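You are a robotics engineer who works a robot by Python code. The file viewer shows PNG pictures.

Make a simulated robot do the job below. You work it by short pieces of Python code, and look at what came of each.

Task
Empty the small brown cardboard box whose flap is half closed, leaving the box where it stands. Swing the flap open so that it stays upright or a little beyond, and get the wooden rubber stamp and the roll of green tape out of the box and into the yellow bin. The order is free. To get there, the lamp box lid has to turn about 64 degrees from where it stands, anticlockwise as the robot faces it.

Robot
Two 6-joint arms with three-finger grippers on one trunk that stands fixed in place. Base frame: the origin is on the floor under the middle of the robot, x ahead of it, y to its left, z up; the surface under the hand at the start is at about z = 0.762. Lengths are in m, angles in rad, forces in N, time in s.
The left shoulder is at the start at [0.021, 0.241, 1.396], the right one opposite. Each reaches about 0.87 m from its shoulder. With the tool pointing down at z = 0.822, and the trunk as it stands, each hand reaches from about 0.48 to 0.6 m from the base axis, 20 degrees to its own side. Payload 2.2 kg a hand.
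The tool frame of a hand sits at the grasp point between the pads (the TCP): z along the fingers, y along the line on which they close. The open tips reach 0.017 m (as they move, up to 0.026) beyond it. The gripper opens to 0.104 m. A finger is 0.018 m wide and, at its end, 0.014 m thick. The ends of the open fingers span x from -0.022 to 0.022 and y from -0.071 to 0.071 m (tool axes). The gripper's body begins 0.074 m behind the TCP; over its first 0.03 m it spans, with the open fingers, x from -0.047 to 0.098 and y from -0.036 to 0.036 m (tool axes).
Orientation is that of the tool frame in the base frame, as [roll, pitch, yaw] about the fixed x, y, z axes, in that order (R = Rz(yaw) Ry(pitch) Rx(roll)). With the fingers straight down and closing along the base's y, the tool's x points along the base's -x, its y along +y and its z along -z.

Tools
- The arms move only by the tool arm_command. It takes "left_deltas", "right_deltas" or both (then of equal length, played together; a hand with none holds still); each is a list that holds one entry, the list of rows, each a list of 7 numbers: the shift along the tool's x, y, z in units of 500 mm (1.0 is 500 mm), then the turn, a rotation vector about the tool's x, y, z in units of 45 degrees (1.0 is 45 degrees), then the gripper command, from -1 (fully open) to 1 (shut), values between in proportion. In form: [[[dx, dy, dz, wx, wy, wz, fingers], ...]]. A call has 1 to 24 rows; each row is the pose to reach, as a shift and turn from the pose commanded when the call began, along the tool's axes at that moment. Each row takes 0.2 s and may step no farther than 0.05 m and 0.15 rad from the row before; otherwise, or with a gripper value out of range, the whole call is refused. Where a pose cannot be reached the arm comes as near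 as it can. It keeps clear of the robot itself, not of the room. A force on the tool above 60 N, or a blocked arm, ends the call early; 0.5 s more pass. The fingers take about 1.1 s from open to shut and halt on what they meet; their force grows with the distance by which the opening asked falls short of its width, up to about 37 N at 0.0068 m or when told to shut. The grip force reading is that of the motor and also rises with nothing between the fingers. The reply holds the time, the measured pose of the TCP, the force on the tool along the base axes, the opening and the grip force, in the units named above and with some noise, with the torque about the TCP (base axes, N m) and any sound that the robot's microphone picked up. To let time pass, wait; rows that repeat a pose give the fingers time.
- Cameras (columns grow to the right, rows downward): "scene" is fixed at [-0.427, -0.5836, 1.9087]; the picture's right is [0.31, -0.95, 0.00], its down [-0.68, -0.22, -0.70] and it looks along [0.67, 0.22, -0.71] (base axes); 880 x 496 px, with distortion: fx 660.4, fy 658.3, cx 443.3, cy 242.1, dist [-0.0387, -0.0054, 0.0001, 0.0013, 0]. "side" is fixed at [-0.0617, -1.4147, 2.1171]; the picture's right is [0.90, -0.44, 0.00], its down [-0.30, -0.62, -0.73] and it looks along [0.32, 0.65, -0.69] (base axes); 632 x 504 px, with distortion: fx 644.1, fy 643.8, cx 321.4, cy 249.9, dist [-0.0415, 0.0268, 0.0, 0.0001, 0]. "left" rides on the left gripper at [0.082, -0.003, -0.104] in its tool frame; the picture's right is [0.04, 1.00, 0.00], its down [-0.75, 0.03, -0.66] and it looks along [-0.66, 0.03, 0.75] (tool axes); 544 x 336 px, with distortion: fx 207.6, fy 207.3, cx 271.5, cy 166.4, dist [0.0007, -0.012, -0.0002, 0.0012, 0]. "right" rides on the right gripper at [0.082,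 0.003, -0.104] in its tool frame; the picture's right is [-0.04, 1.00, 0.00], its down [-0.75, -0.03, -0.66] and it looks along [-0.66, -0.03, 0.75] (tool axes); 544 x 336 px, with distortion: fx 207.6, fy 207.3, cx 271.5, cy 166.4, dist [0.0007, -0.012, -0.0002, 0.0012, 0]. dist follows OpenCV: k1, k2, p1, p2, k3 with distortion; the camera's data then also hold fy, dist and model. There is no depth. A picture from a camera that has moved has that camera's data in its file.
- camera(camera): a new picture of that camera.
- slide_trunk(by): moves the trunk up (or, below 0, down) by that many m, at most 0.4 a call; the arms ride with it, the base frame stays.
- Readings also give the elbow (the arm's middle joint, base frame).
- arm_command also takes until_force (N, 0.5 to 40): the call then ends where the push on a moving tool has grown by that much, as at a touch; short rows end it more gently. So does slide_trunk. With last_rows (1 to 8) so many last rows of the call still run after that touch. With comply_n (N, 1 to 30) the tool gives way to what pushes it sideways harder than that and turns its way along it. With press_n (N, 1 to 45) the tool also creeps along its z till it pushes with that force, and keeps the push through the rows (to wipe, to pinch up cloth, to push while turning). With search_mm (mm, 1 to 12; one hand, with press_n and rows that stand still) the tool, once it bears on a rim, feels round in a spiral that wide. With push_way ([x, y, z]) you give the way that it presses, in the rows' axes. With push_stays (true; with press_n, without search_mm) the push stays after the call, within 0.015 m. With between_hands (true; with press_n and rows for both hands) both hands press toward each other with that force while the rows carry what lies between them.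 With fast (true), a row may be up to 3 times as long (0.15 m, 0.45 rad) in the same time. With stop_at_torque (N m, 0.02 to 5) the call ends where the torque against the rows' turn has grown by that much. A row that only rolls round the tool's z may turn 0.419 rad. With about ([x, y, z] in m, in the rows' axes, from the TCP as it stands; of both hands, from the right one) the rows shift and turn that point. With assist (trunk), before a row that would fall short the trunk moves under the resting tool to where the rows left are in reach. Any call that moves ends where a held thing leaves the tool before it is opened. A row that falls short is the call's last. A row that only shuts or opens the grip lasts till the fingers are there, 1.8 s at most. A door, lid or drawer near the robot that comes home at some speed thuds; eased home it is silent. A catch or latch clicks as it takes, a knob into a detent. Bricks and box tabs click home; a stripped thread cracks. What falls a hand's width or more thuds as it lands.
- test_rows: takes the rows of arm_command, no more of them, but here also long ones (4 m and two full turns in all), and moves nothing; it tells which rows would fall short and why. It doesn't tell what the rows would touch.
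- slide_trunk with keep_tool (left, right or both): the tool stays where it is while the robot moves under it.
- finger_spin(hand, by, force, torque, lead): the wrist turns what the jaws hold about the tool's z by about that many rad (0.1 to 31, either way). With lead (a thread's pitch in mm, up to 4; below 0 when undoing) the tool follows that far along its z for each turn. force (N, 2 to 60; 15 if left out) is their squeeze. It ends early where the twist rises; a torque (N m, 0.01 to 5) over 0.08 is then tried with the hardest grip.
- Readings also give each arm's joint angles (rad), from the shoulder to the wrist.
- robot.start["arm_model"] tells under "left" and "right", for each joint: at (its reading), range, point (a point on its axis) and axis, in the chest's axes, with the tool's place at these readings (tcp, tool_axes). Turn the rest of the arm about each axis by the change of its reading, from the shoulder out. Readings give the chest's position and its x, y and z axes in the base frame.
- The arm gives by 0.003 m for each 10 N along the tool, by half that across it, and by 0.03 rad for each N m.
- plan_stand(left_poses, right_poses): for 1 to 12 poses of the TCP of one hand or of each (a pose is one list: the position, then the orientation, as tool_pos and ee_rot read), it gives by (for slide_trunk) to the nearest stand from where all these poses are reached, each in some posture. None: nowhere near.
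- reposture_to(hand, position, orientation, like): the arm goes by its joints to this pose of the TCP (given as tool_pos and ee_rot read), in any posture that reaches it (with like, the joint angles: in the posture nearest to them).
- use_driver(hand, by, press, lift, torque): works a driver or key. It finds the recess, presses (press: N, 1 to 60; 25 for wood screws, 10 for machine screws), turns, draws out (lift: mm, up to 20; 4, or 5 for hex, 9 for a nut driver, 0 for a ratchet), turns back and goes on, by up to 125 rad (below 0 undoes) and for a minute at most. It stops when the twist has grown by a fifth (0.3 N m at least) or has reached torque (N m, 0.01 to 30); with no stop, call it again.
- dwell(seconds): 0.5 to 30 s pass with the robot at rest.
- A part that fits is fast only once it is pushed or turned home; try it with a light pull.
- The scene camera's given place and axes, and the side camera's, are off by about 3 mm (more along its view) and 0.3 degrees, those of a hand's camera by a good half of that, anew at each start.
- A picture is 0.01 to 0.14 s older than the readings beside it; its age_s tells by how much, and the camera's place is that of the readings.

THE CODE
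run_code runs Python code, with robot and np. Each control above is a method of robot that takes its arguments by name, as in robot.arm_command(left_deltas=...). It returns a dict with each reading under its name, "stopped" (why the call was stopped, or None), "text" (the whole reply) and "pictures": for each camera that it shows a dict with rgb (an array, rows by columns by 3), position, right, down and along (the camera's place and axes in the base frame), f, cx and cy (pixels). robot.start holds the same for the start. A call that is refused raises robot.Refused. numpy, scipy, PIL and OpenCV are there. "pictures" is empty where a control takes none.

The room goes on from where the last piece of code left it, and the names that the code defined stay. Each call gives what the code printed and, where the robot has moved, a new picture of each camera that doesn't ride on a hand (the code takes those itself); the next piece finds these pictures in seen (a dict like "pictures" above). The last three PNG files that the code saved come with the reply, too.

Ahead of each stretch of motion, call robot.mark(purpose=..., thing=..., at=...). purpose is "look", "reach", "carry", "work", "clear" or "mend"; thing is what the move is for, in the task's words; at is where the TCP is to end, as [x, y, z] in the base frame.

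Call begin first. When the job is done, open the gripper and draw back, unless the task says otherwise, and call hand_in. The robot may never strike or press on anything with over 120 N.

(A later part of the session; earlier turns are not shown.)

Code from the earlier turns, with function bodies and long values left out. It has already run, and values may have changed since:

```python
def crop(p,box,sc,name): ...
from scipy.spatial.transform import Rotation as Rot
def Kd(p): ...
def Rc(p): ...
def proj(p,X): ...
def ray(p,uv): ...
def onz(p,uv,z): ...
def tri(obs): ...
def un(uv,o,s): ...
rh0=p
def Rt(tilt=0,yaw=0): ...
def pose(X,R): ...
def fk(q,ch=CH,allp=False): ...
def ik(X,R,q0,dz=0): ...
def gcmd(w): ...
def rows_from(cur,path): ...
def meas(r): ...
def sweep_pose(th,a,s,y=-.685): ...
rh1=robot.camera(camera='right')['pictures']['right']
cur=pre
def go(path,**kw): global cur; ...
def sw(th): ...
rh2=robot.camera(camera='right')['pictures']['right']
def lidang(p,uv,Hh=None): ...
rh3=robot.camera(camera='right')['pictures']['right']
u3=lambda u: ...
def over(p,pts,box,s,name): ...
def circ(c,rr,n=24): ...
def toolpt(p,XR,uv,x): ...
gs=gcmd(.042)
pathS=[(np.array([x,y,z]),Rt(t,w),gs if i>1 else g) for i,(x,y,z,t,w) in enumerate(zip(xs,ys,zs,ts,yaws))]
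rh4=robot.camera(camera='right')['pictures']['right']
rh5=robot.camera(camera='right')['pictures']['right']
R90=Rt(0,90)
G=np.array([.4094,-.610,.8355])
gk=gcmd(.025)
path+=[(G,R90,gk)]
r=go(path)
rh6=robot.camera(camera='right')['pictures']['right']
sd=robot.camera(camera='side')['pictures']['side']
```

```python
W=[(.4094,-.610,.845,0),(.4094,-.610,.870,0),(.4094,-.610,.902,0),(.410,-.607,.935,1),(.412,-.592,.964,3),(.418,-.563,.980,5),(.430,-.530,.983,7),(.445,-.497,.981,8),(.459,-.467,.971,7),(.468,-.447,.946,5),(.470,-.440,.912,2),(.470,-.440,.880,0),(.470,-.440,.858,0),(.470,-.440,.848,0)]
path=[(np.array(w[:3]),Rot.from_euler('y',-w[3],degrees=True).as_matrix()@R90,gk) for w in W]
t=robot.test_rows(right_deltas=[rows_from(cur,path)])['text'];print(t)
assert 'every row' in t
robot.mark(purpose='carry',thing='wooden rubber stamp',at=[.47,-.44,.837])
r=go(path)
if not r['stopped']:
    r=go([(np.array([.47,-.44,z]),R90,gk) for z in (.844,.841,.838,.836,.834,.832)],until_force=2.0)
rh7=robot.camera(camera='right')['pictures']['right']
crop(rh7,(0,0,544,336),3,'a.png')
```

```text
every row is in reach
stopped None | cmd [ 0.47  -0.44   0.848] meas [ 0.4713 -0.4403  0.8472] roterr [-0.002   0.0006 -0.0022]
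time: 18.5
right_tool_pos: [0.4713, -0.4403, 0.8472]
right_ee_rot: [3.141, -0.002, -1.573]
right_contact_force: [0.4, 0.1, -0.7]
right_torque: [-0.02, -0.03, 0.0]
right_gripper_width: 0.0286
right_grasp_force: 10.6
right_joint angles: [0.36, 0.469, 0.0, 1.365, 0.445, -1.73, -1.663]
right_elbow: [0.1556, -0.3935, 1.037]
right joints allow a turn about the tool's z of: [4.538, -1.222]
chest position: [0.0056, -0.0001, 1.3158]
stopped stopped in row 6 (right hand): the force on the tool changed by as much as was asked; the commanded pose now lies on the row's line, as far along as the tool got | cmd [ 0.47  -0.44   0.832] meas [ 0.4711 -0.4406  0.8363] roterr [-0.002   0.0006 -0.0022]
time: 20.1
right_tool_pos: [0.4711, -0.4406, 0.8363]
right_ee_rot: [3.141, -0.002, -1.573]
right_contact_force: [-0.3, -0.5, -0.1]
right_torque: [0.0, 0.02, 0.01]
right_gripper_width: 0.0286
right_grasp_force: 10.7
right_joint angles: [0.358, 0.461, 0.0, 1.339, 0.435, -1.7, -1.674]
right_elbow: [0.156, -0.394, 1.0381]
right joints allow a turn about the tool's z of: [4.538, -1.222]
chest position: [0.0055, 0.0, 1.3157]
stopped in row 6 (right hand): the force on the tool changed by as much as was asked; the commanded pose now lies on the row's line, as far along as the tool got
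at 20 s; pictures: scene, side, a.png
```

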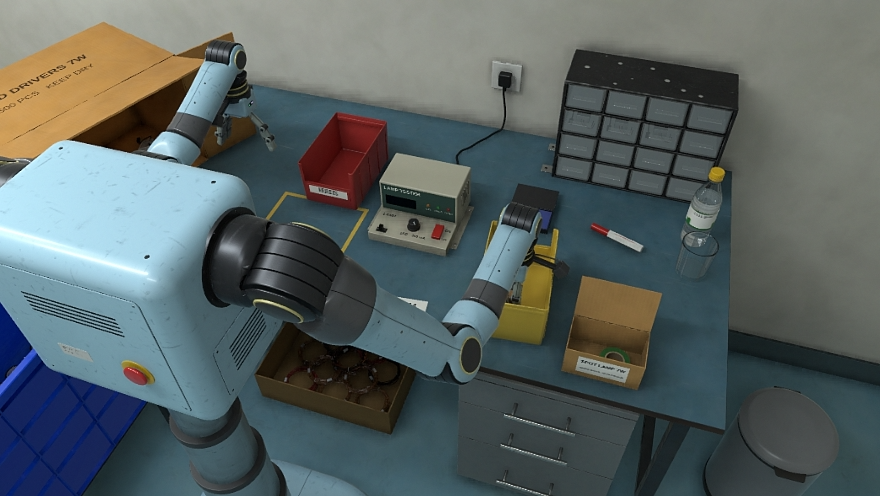

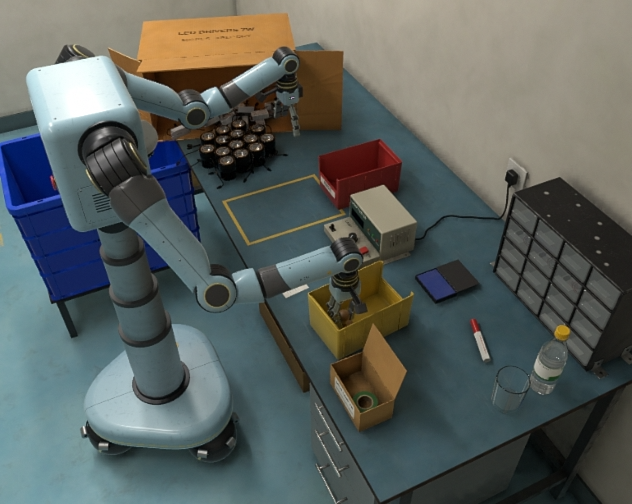

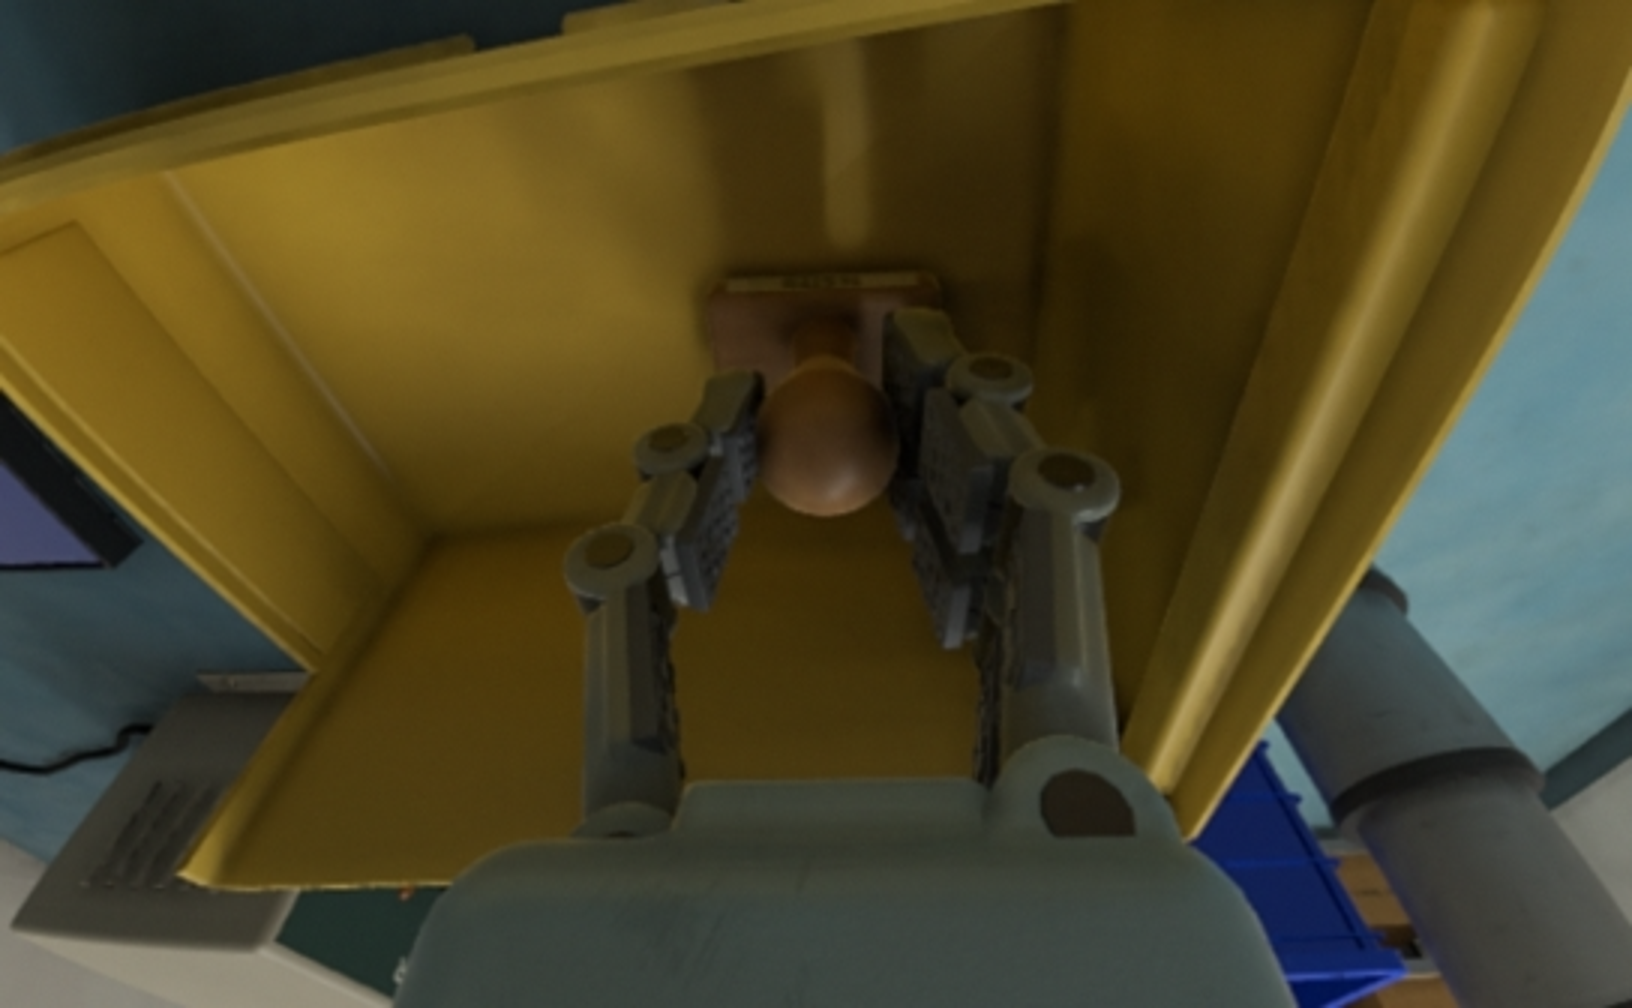

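```python
x0,y0,z0=cur[0]; cur=(cur[0],R90)
go_=gcmd(.046);gt=gcmd(.032)
path=[(np.array([x0,y0,z0]),R90,go_),(np.array([x0,y0,.850]),R90,go_),(np.array([x0,y0,.876]),R90,go_)]
W=[(.468,-.443,.902,84),(.460,-.455,.925,76),(.447,-.477,.937,68),(.433,-.502,.940,60),(.420,-.528,.940,52),(.411,-.555,.938,44),(.407,-.581,.934,36),(.406,-.605,.926,28),(.406,-.625,.913,20),(.407,-.640,.895,12),(.4085,-.648,.873,5),(.409,-.651,.850,0),(.409,-.651,.832,0)]
path2=[(np.array(w[:3]),Rt(0,w[3]),gt if i>1 else go_) for i,w in enumerate(W)]
t=robot.test_rows(right_deltas=[rows_from(cur,path+path2+[(np.array([.409,-.651,.791]),Rt(),gt)])])['text'];print(t)
assert 'every row' in t
robot.mark(purpose='clear',thing='wooden rubber stamp',at=path[-1][0].tolist())
r=go(path)
robot.mark(purpose='reach',thing='roll of green tape',at=[.409,-.651,.792])
r=go(path2)
rh8=robot.camera(camera='right')['pictures']['right'];XR8=meas(r)
crop(rh8,(0,0,544,336),3,'a.png')
sd=robot.camera(camera='side')['pictures']['side']
crop(sd,(300,275,430,445),6,'b.png')
T=[.409,-.674,.782]
over(rh8,circ(T,.0315)+circ(T,.0168),(170,30,370,170),7,'c.png')
```

```text
every row is in reach
stopped None | cmd [ 0.4711 -0.4406  0.876 ] meas [ 0.4704 -0.4398  0.8761] roterr [-0.003   0.0006 -0.0022]
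time: 21.6
right_tool_pos: [0.4704, -0.4398, 0.8761]
right_ee_rot: [3.141, -0.003, -1.573]
right_contact_force: [-1.3, 0.5, 0.1]
right_torque: [0.0, -0.02, 0.01]
right_gripper_width: 0.0463
right_grasp_force: 0.0
right_joint angles: [0.368, 0.496, 0.0, 1.435, 0.473, -1.801, -1.635]
right_elbow: [0.1591, -0.4039, 1.0399]
right joints allow a turn about the tool's z of: [4.538, -1.222]
chest position: [0.0057, -0.0001, 1.3157]
stopped None | cmd [ 0.409 -0.651  0.832] meas [ 0.4085 -0.6489  0.8332] roterr [ 0.0006  0.002  -0.0016]
time: 24.8
right_tool_pos: [0.4085, -0.6489, 0.8332]
right_ee_rot: [3.141, -0.002, 3.14]
right_contact_force: [0.0, 0.0, 0.3]
right_torque: [-0.06, 0.0, 0.0]
right_gripper_width: 0.032
right_grasp_force: 0.0
right_joint angles: [0.394, 0.805, 0.0, 0.888, 0.742, -1.45, -0.475]
right_elbow: [0.1393, -0.4916, 1.1047]
right joints allow a turn about the tool's z of: [3.491, -2.443]
chest position: [0.0055, -0.0002, 1.3158]
at 25 s; pictures: scene, side, a.png, b.png, c.png
```

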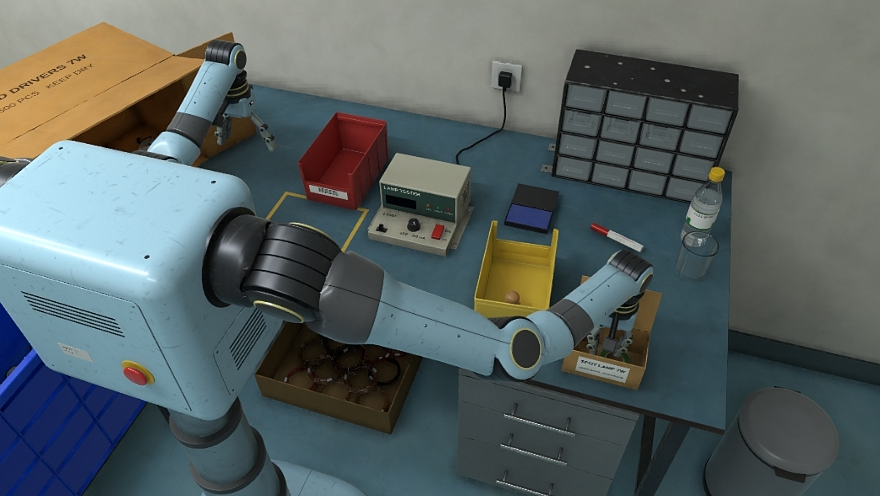

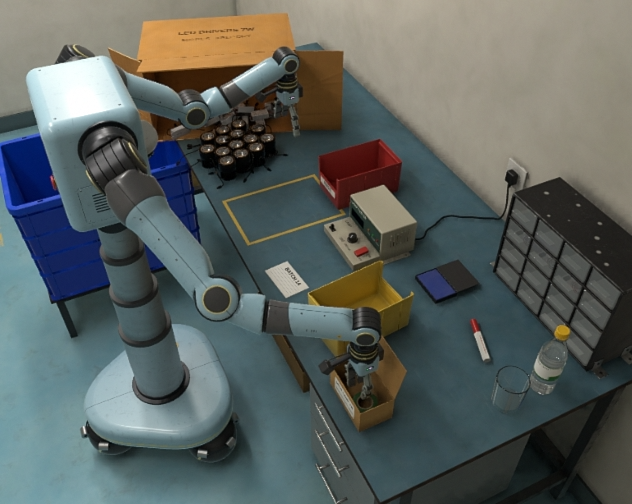

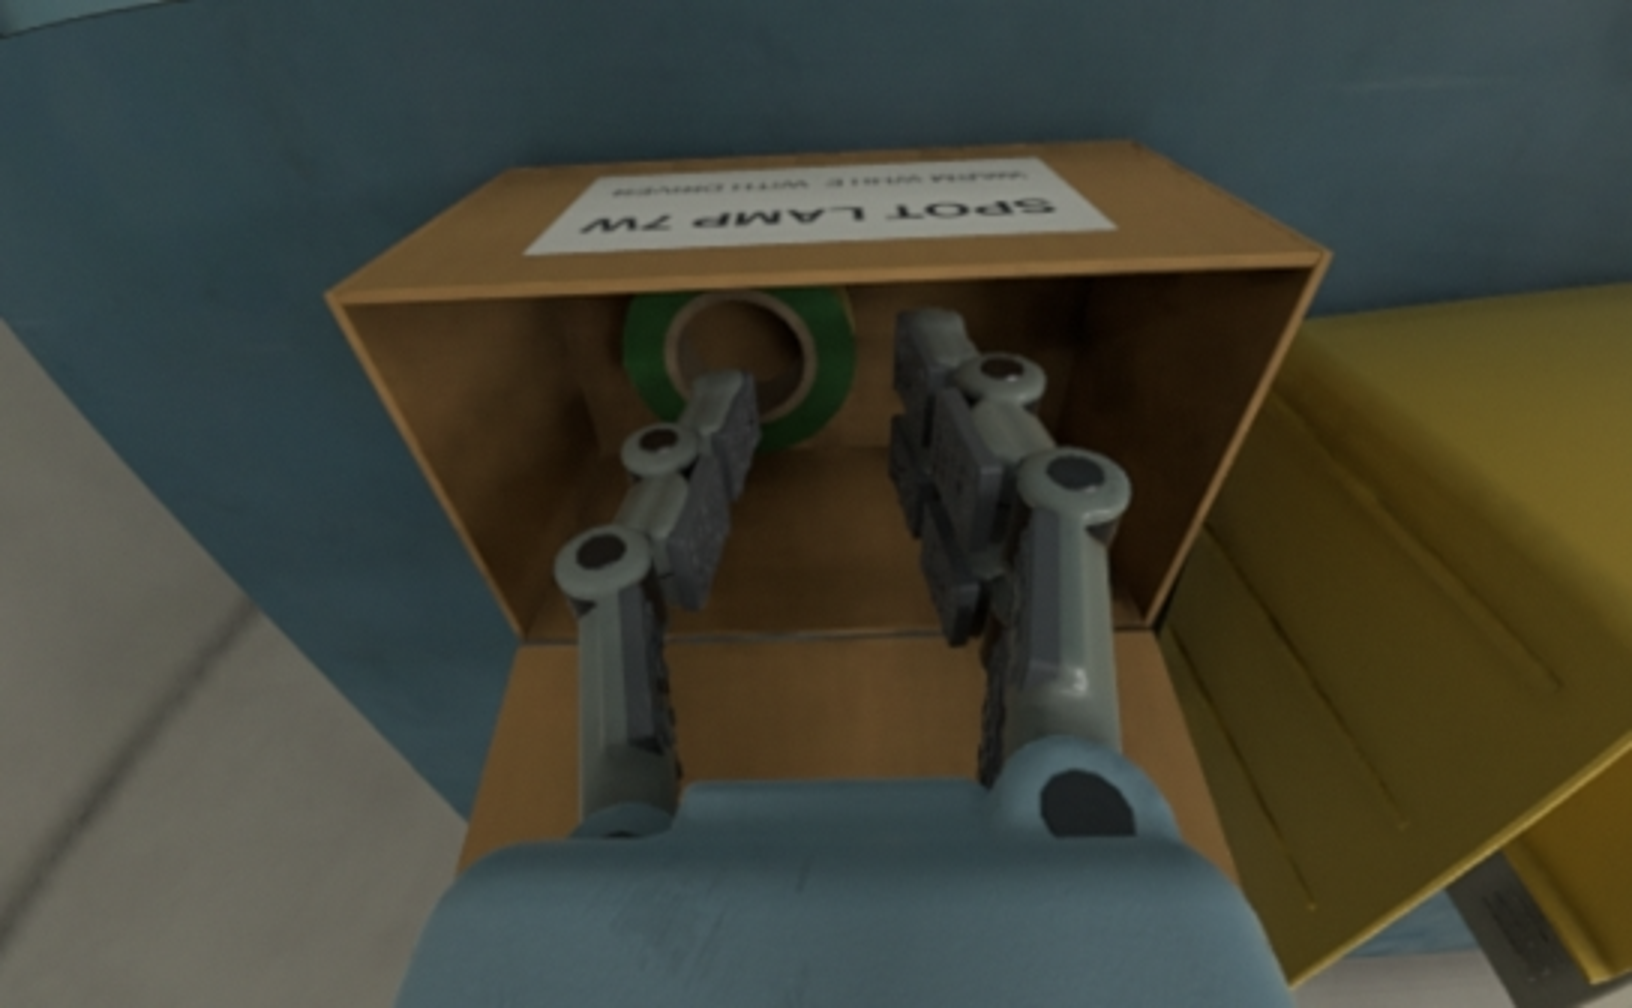

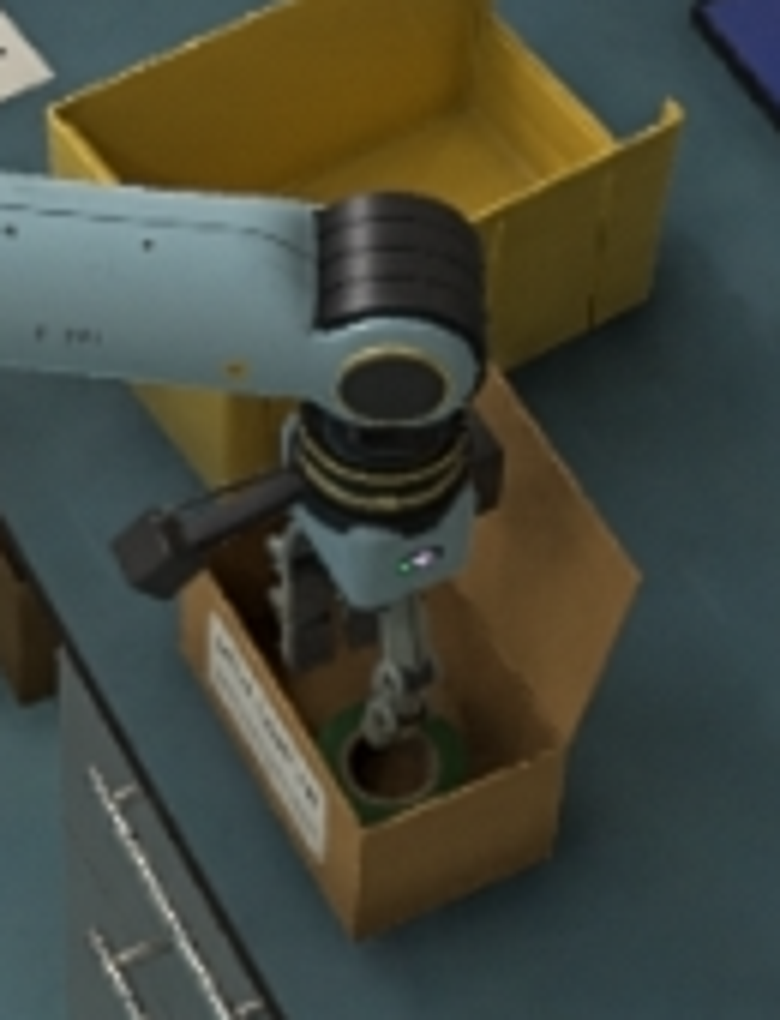

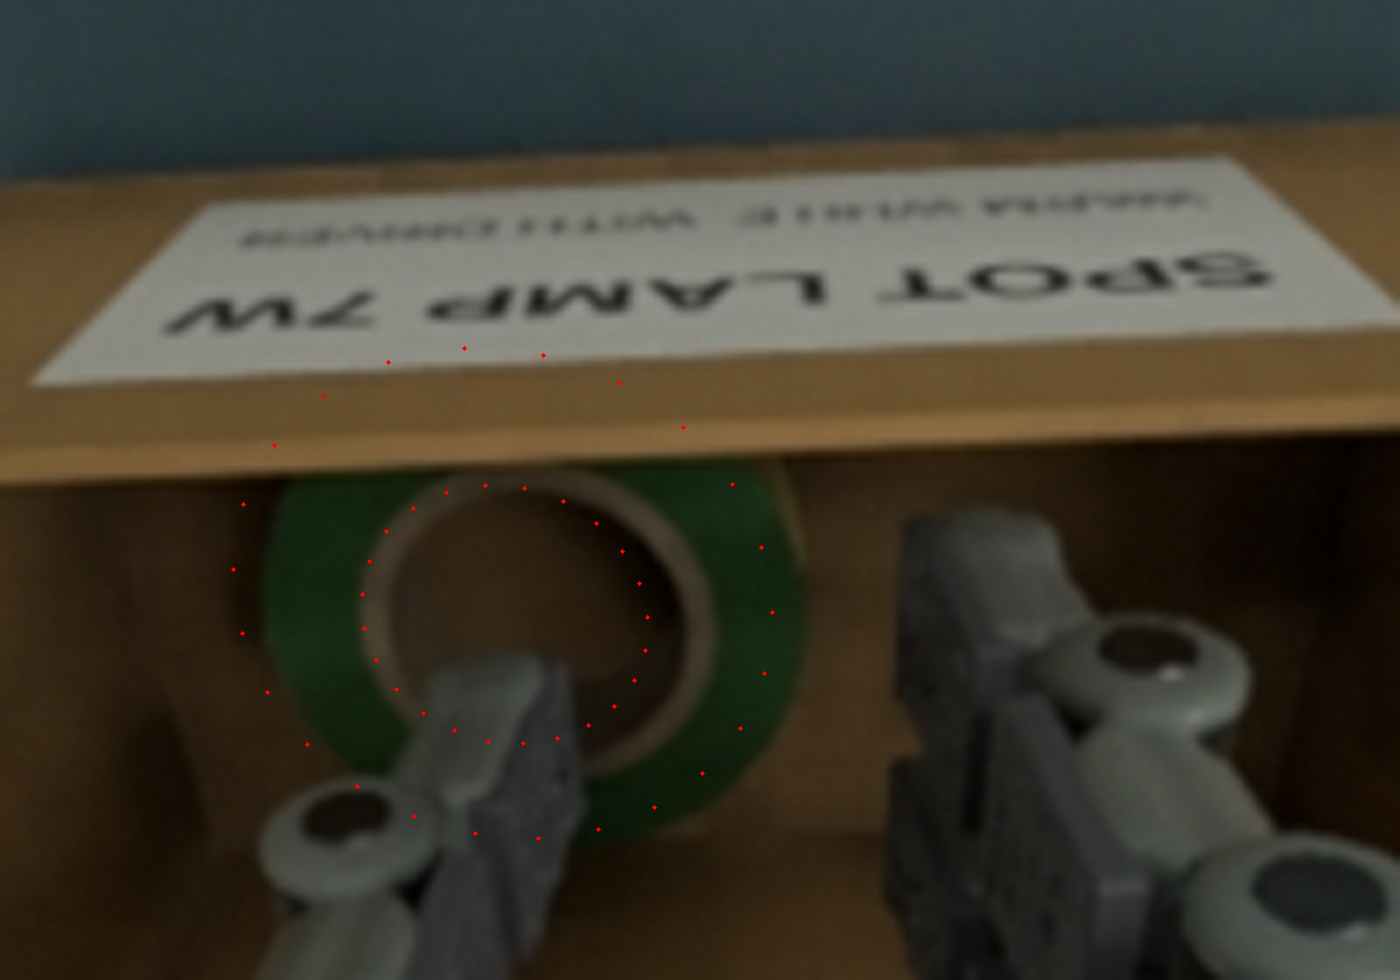

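```python
R0=Rt();G=np.array([.4092,-.6495,.7925])
path=[(np.array([G[0],G[1],z]),R0,gt) for z in (.824,.813,.804,.797,.7925)]
gk=gcmd(.008)
path+=[(G,R0,gk)]
r=go(path)
rh9=robot.camera(camera='right')['pictures']['right']
crop(rh9,(0,0,544,336),3,'a.png')
sd=robot.camera(camera='side')['pictures']['side']
crop(sd,(310,325,430,445),8,'b.png')
```

```text
stopped None | cmd [ 0.4092 -0.6495  0.7925] meas [ 0.4077 -0.6482  0.7923] roterr [0.0006 0.002  0.0006]
time: 26.9
right_tool_pos: [0.4077, -0.6482, 0.7923]
right_ee_rot: [3.141, -0.002, -3.141]
right_contact_force: [0.7, 0.1, -0.4]
right_torque: [0.02, 0.03, 0.01]
right_gripper_width: 0.0158
right_grasp_force: 22.1
right_joint angles: [0.457, 0.744, 0.0, 0.714, 0.679, -1.346, -0.552]
right_elbow: [0.1611, -0.4727, 1.1009]
right joints allow a turn about the tool's z of: [3.491, -2.443]
chest position: [0.0056, -0.0002, 1.3157]
at 27 s; pictures: scene, side, a.png, b.png
```

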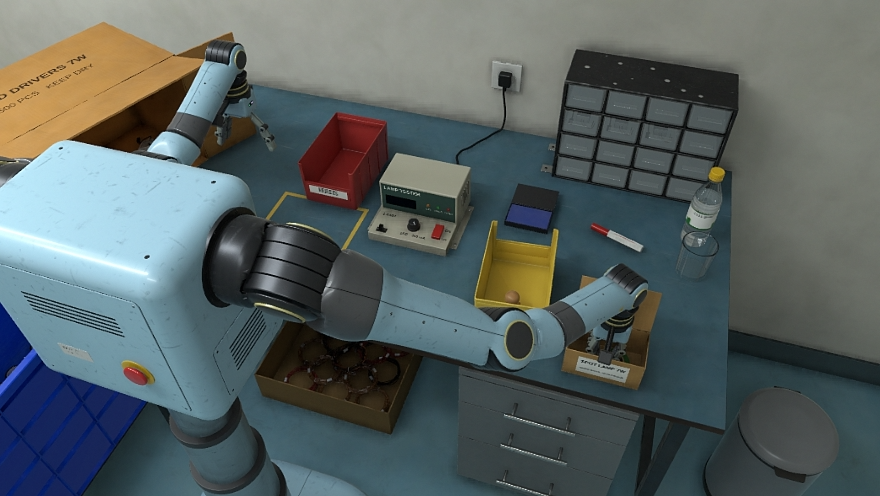

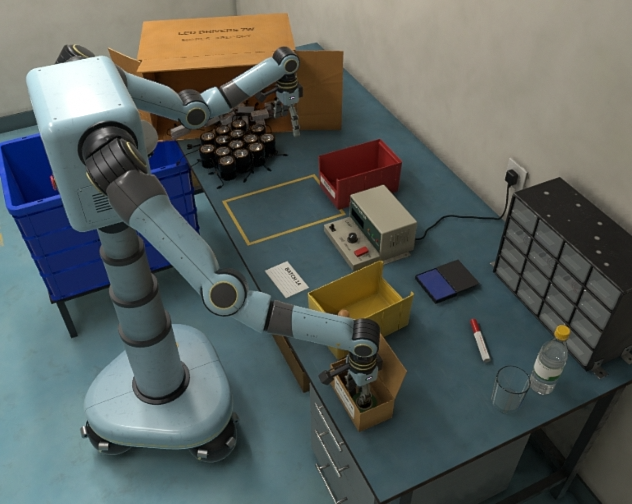

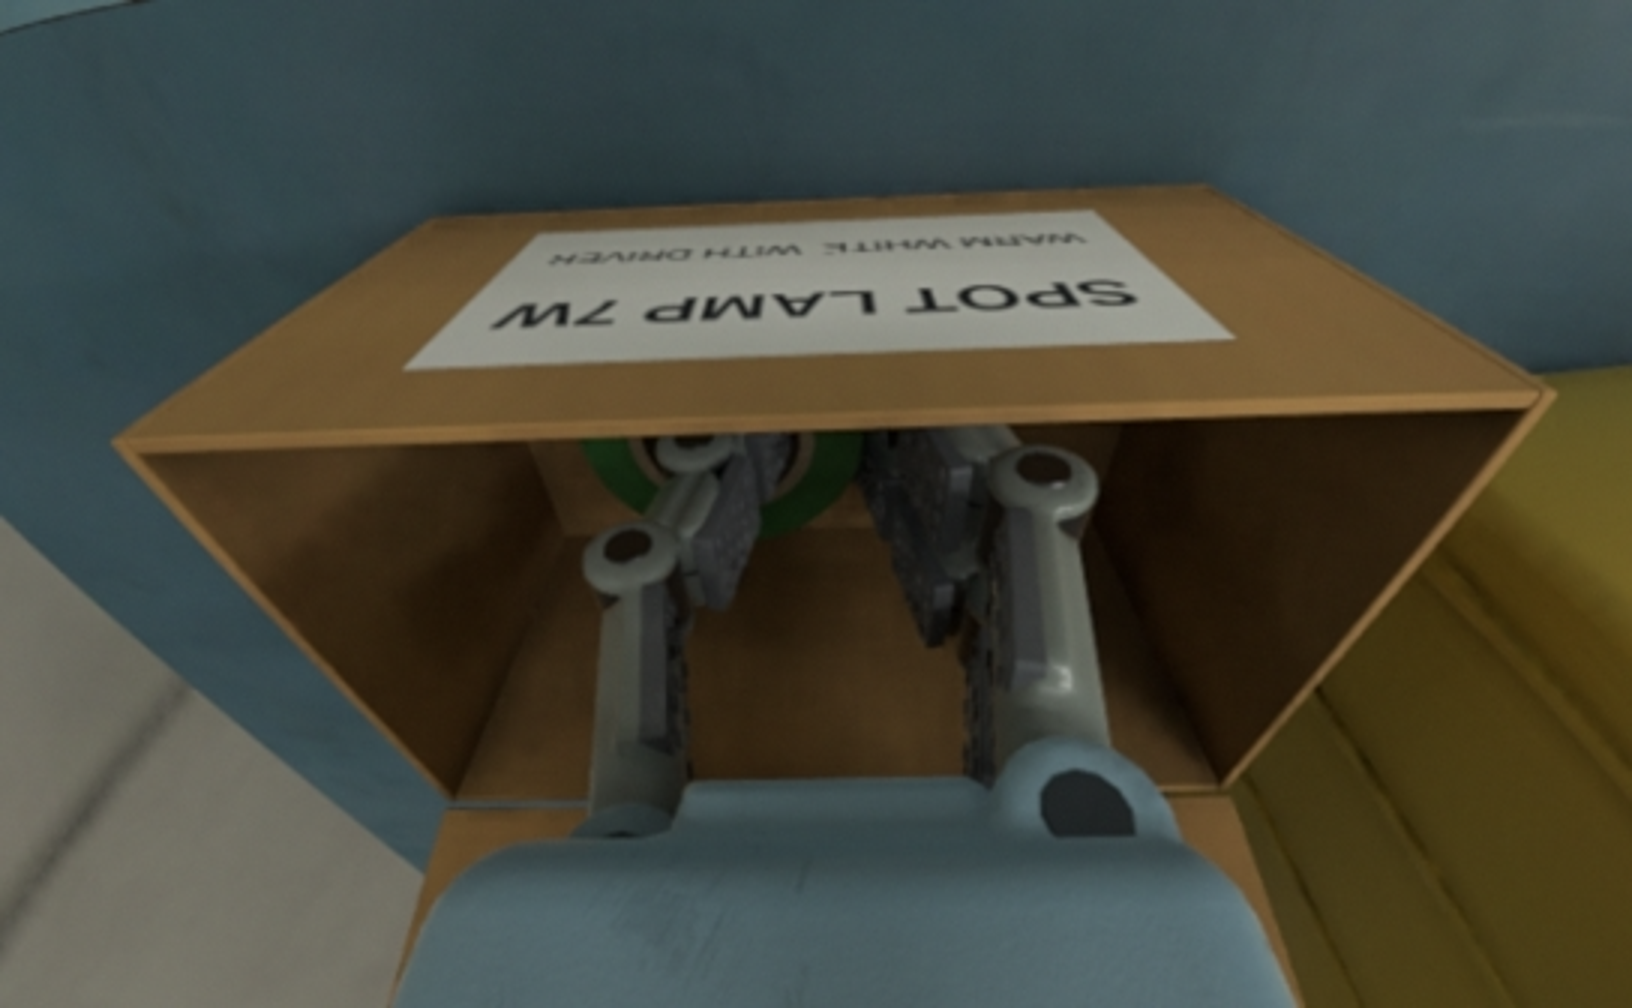

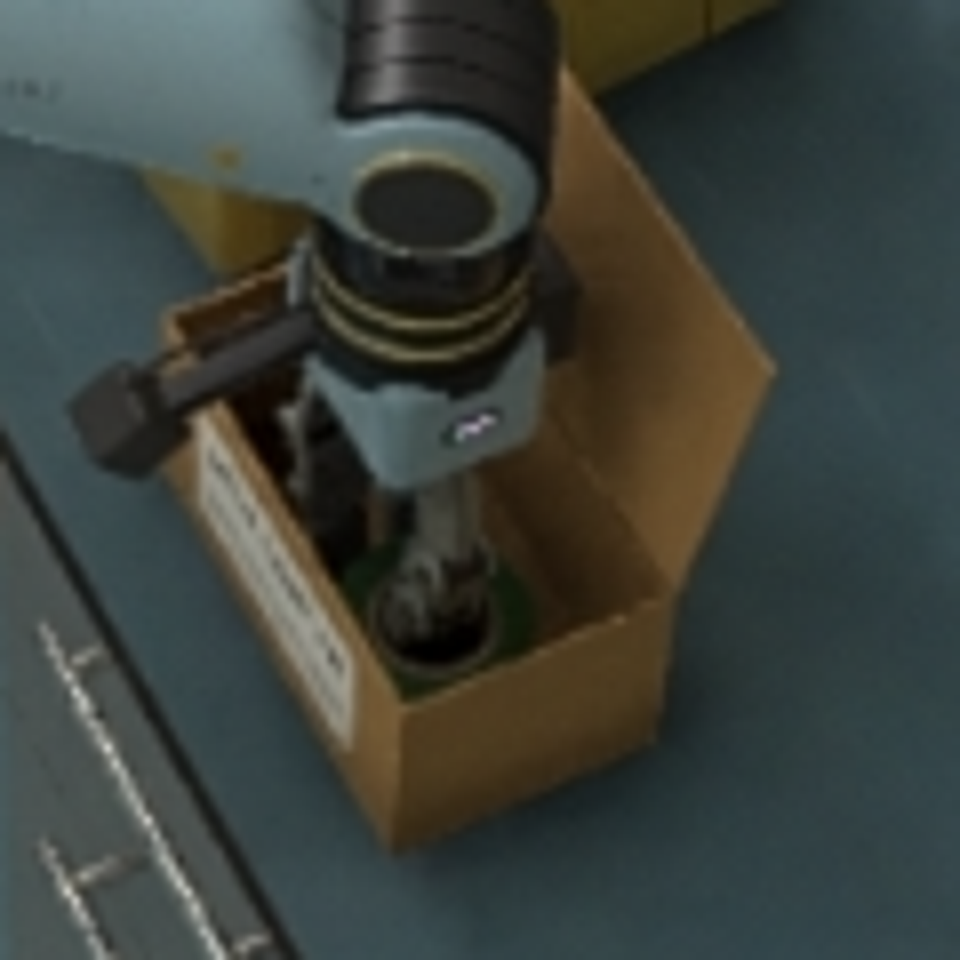

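```python
W=[(.4092,-.6495,.802,0,0),(.4092,-.6495,.826,0,0),(.4092,-.648,.858,0,0),(.4092,-.641,.890,0,0),(.4092,-.622,.920,0,0),(.411,-.590,.937,1,1),(.417,-.553,.942,2,2),(.430,-.515,.943,3,3),(.453,-.480,.943,4,4),(.485,-.452,.940,4,5),(.520,-.434,.930,3,6),(.548,-.427,.905,2,6),(.561,-.425,.872,1,6),(.563,-.425,.838,0,6),(.563,-.425,.814,0,6),(.563,-.425,.803,0,6)]
path=[(np.array(w[:3]),Rt(w[3],w[4]),gk) for w in W]
dn=[(np.array([.563,-.425,z]),Rt(0,6),gk) for z in (.799,.796,.794,.792,.790,.789)]
t=robot.test_rows(right_deltas=[rows_from(cur,path+dn)])['text'];print(t)
assert 'every row' in t
robot.mark(purpose='carry',thing='roll of green tape',at=[.563,-.425,.793])
r=go(path)
if not r['stopped']:
    r=go(dn,until_force=2.0)
rh10=robot.camera(camera='right')['pictures']['right']
crop(rh10,(0,0,544,336),3,'a.png')
def avg(c,n=6):
    ps=[robot.camera(camera=c)['pictures'][c] for _ in range(n)]
    p=dict(ps[0]);p['rgb']=np.mean([q['rgb'] for q in ps],0).astype(np.uint8);return p
sd=avg('side');sc=avg('scene')
crop(sd,(310,315,430,445),8,'b.png')
crop(sc,(540,265,680,405),8,'c.png')
```

```text
every row is in reach
stopped None | cmd [ 0.563 -0.425  0.803] meas [ 0.5627 -0.4238  0.8025] roterr [-0.0008  0.0019  0.0029]
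time: 30.7
right_tool_pos: [0.5627, -0.4238, 0.8025]
right_ee_rot: [-3.141, -0.002, -3.034]
right_contact_force: [0.2, -0.1, 0.3]
right_torque: [0.04, 0.01, 0.01]
right_gripper_width: 0.0157
right_grasp_force: 37.1
right_joint angles: [0.74, 0.305, 0.0, 0.679, 0.23, -1.429, -0.346]
right_elbow: [0.2635, -0.3423, 1.0884]
right joints allow a turn about the tool's z of: [3.316, -2.618]
chest position: [0.0058, -0.0001, 1.3157]
stopped stopped in row 5 (right hand): the force on the tool changed by as much as was asked; the commanded pose now lies on the row's line, as far along as the tool got | cmd [ 0.563 -0.425  0.789] meas [ 0.5615 -0.4238  0.7951] roterr [0.0005 0.0011 0.0029]
time: 32.1
right_tool_pos: [0.5615, -0.4238, 0.7951]
right_ee_rot: [3.141, -0.001, -3.034]
right_contact_force: [0.4, 0.1, -0.2]
right_torque: [-0.01, -0.07, 0.02]
right_gripper_width: 0.0157
right_grasp_force: 36.8
right_joint angles: [0.745, 0.302, 0.0, 0.646, 0.227, -1.401, -0.351]
right_elbow: [0.2634, -0.3455, 1.0926]
right joints allow a turn about the tool's z of: [3.316, -2.618]
chest position: [0.0056, 0.0, 1.3157]
stopped in row 5 (right hand): the force on the tool changed by as much as was asked; the commanded pose now lies on the row's line, as far along as the tool got
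at 32 s; pictures: scene, side, a.png, b.png, c.png
```

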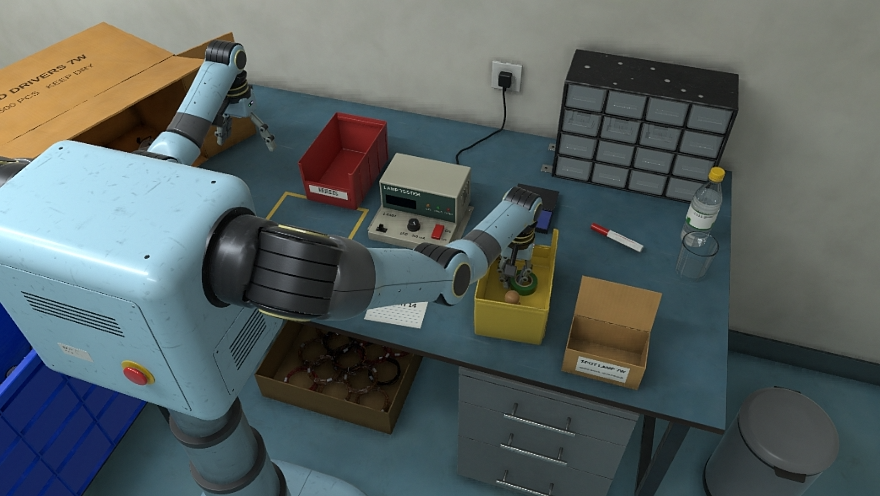

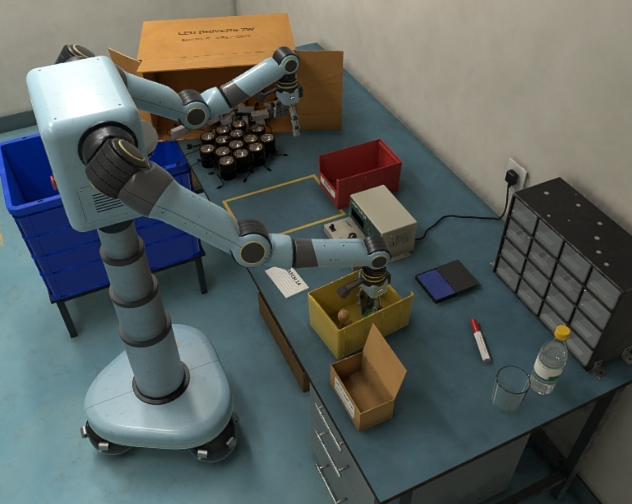

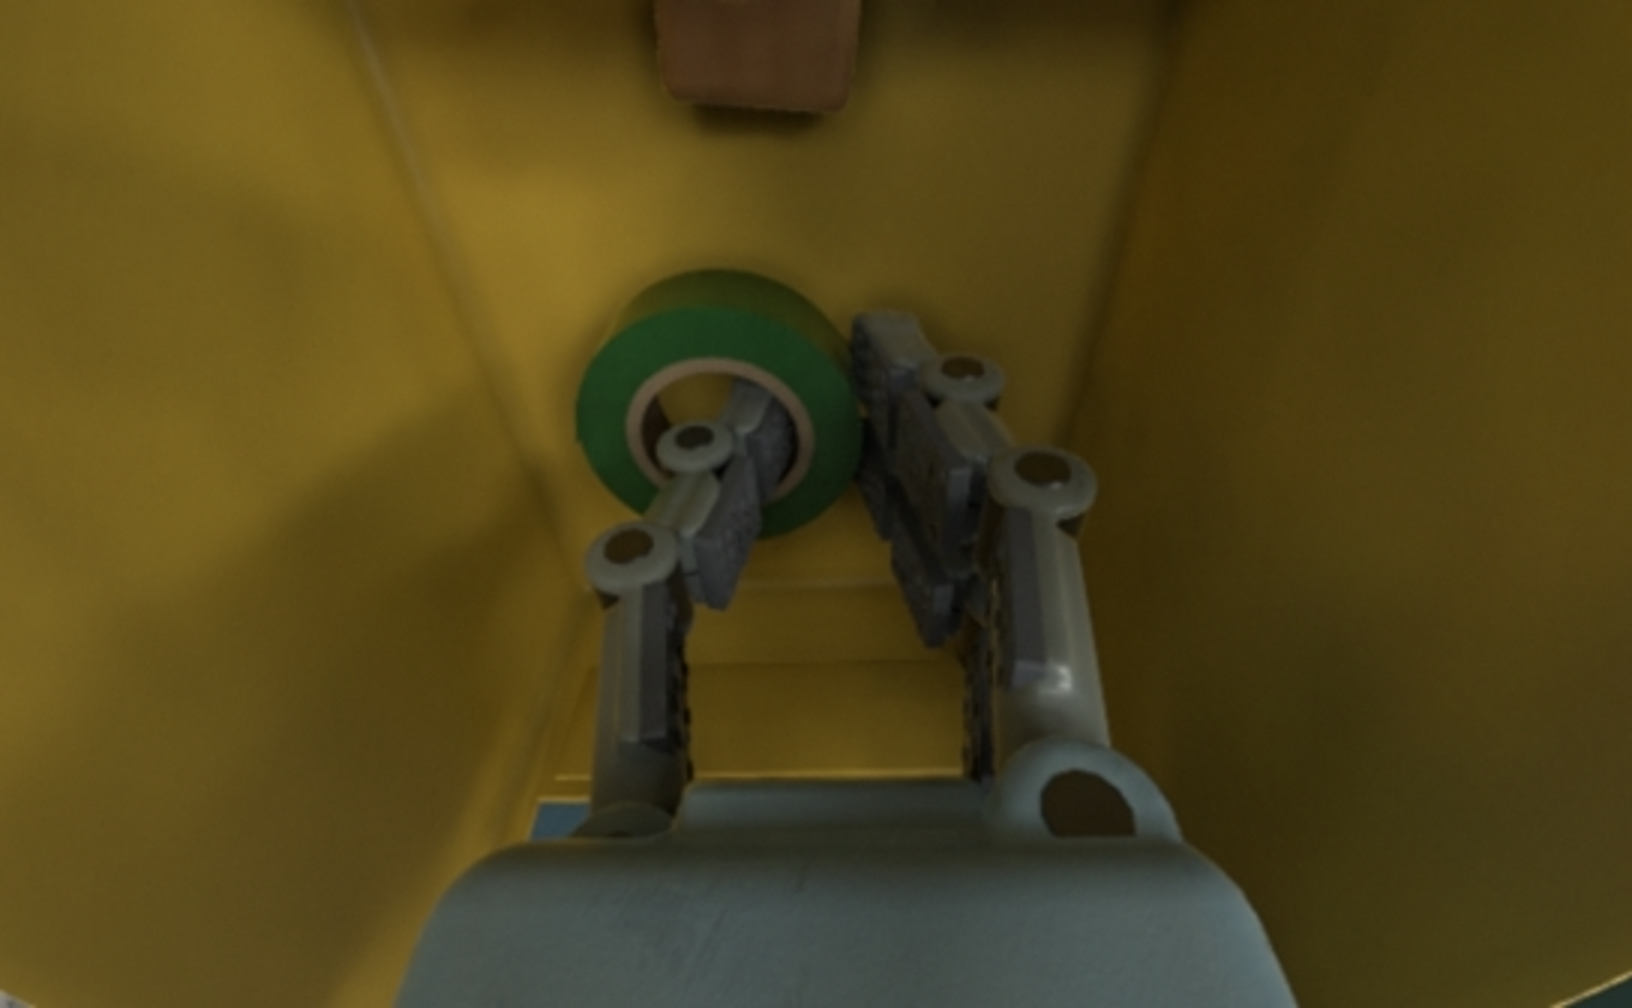

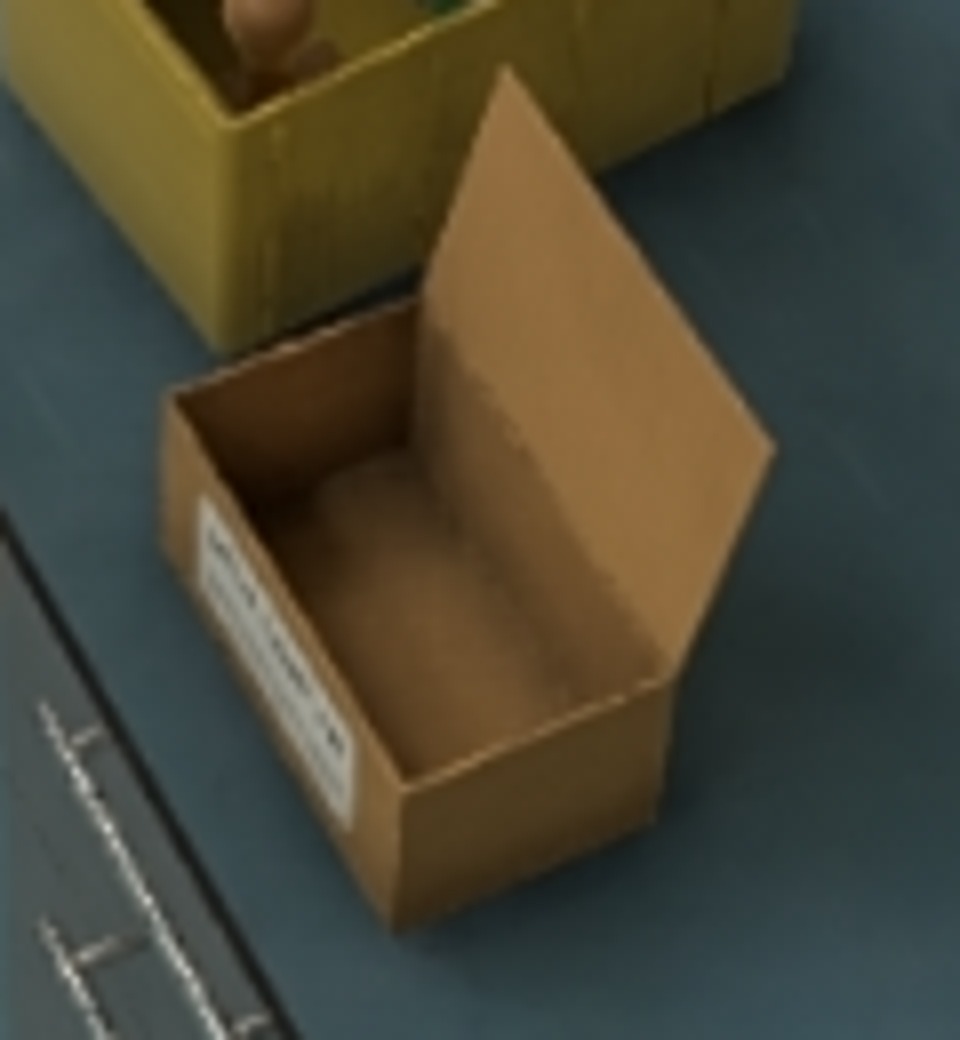

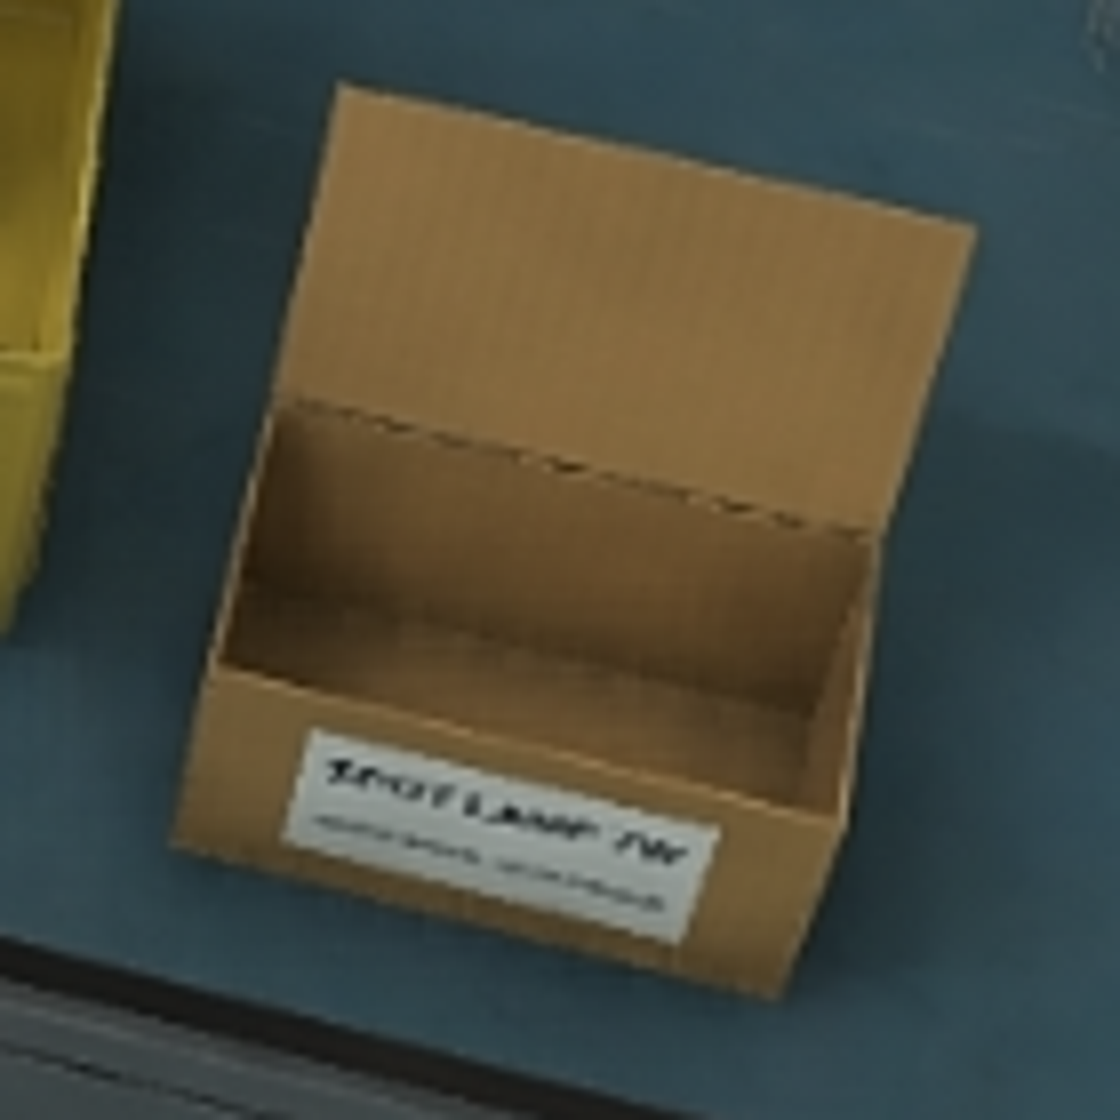

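```python
for a,b,h,f0 in [((339,82),(505,62),[.4554,-.578,.8477],[.3757,-.5775,.8999]),((977,230),(776,448),[.4559,-.7312,.8474],[.374,-.7317,.9018])]:
    X,e=tri([(sc,un(a,(540,265),8)),(sd,un(b,(310,315),8))]);d=X-h;d0=np.array(f0)-h
    print(X,e,np.degrees(np.arctan2(d[2],-d[0])),np.degrees(np.arctan2(d0[2],-d0[0])),np.linalg.norm(d))
```

```text
[ 0.479  -0.5761  0.9396] [array([-0.1, -0.3]), array([-0.1,  0.2])] 104.3984000844769 33.22303803672455 0.0949183335497834
[ 0.4793 -0.7305  0.9388] [array([-0.1, -0.2]), array([-0.1,  0.2])] 104.37137461182343 33.593093097540994 0.09436015820526925
at 32 s; pictures: none, as the robot has not moved
```

```python
x0,y0,z0=cur[0];R6=Rt(0,6);cur=(cur[0],R6)
g1=gcmd(.030)
path=[(np.array([x0,y0,z0]),R6,g1)]+[(np.array([x0,y0,z]),R6,g1) for z in (.806,.828,.860)]
path+=[(np.array([x0-.002,y0,.895]),Rt(1,6),g1),(np.array([x0-.006,y0,.93]),Rt(3,6),gcmd(.06)),(np.array([x0-.012,y0,.96]),Rt(5,6),-1),(np.array([x0-.017,y0,.982]),Rt(7,6),-1),(np.array([x0-.02,y0,.992]),Rt(8,6),-1)]
t=robot.test_rows(right_deltas=[rows_from(cur,path)])['text'];print(t)
assert 'every row' in t
robot.mark(purpose='clear',thing='roll of green tape',at=path[-1][0].tolist())
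r=go(path)
p=robot.camera(camera='right')['pictures']['right']
crop(p,(0,0,544,336),2,'a.png')
crop(avg('side',3),(295,240,435,445),5,'b.png')
crop(avg('scene',3),(460,205,680,405),5,'c.png')
```

```text
every row is in reach
stopped None | cmd [ 0.5415 -0.4238  0.992 ] meas [ 0.543  -0.4245  0.9912] roterr [0.0002 0.0037 0.003 ]
time: 34.6
right_tool_pos: [0.543, -0.4245, 0.9912]
right_ee_rot: [3.141, 0.136, -3.034]
right_contact_force: [0.0, 0.0, -0.1]
right_torque: [-0.01, 0.02, 0.0]
right_gripper_width: 0.1034
right_grasp_force: 0.0
right_joint angles: [0.611, 0.469, 0.0, 1.449, 0.463, -1.92, -0.159]
right_elbow: [0.2222, -0.3948, 1.0787]
right joints allow a turn about the tool's z of: [3.142, -2.793]
chest position: [0.0057, -0.0001, 1.3157]
at 35 s; pictures: scene, side, a.png, b.png, c.png
```

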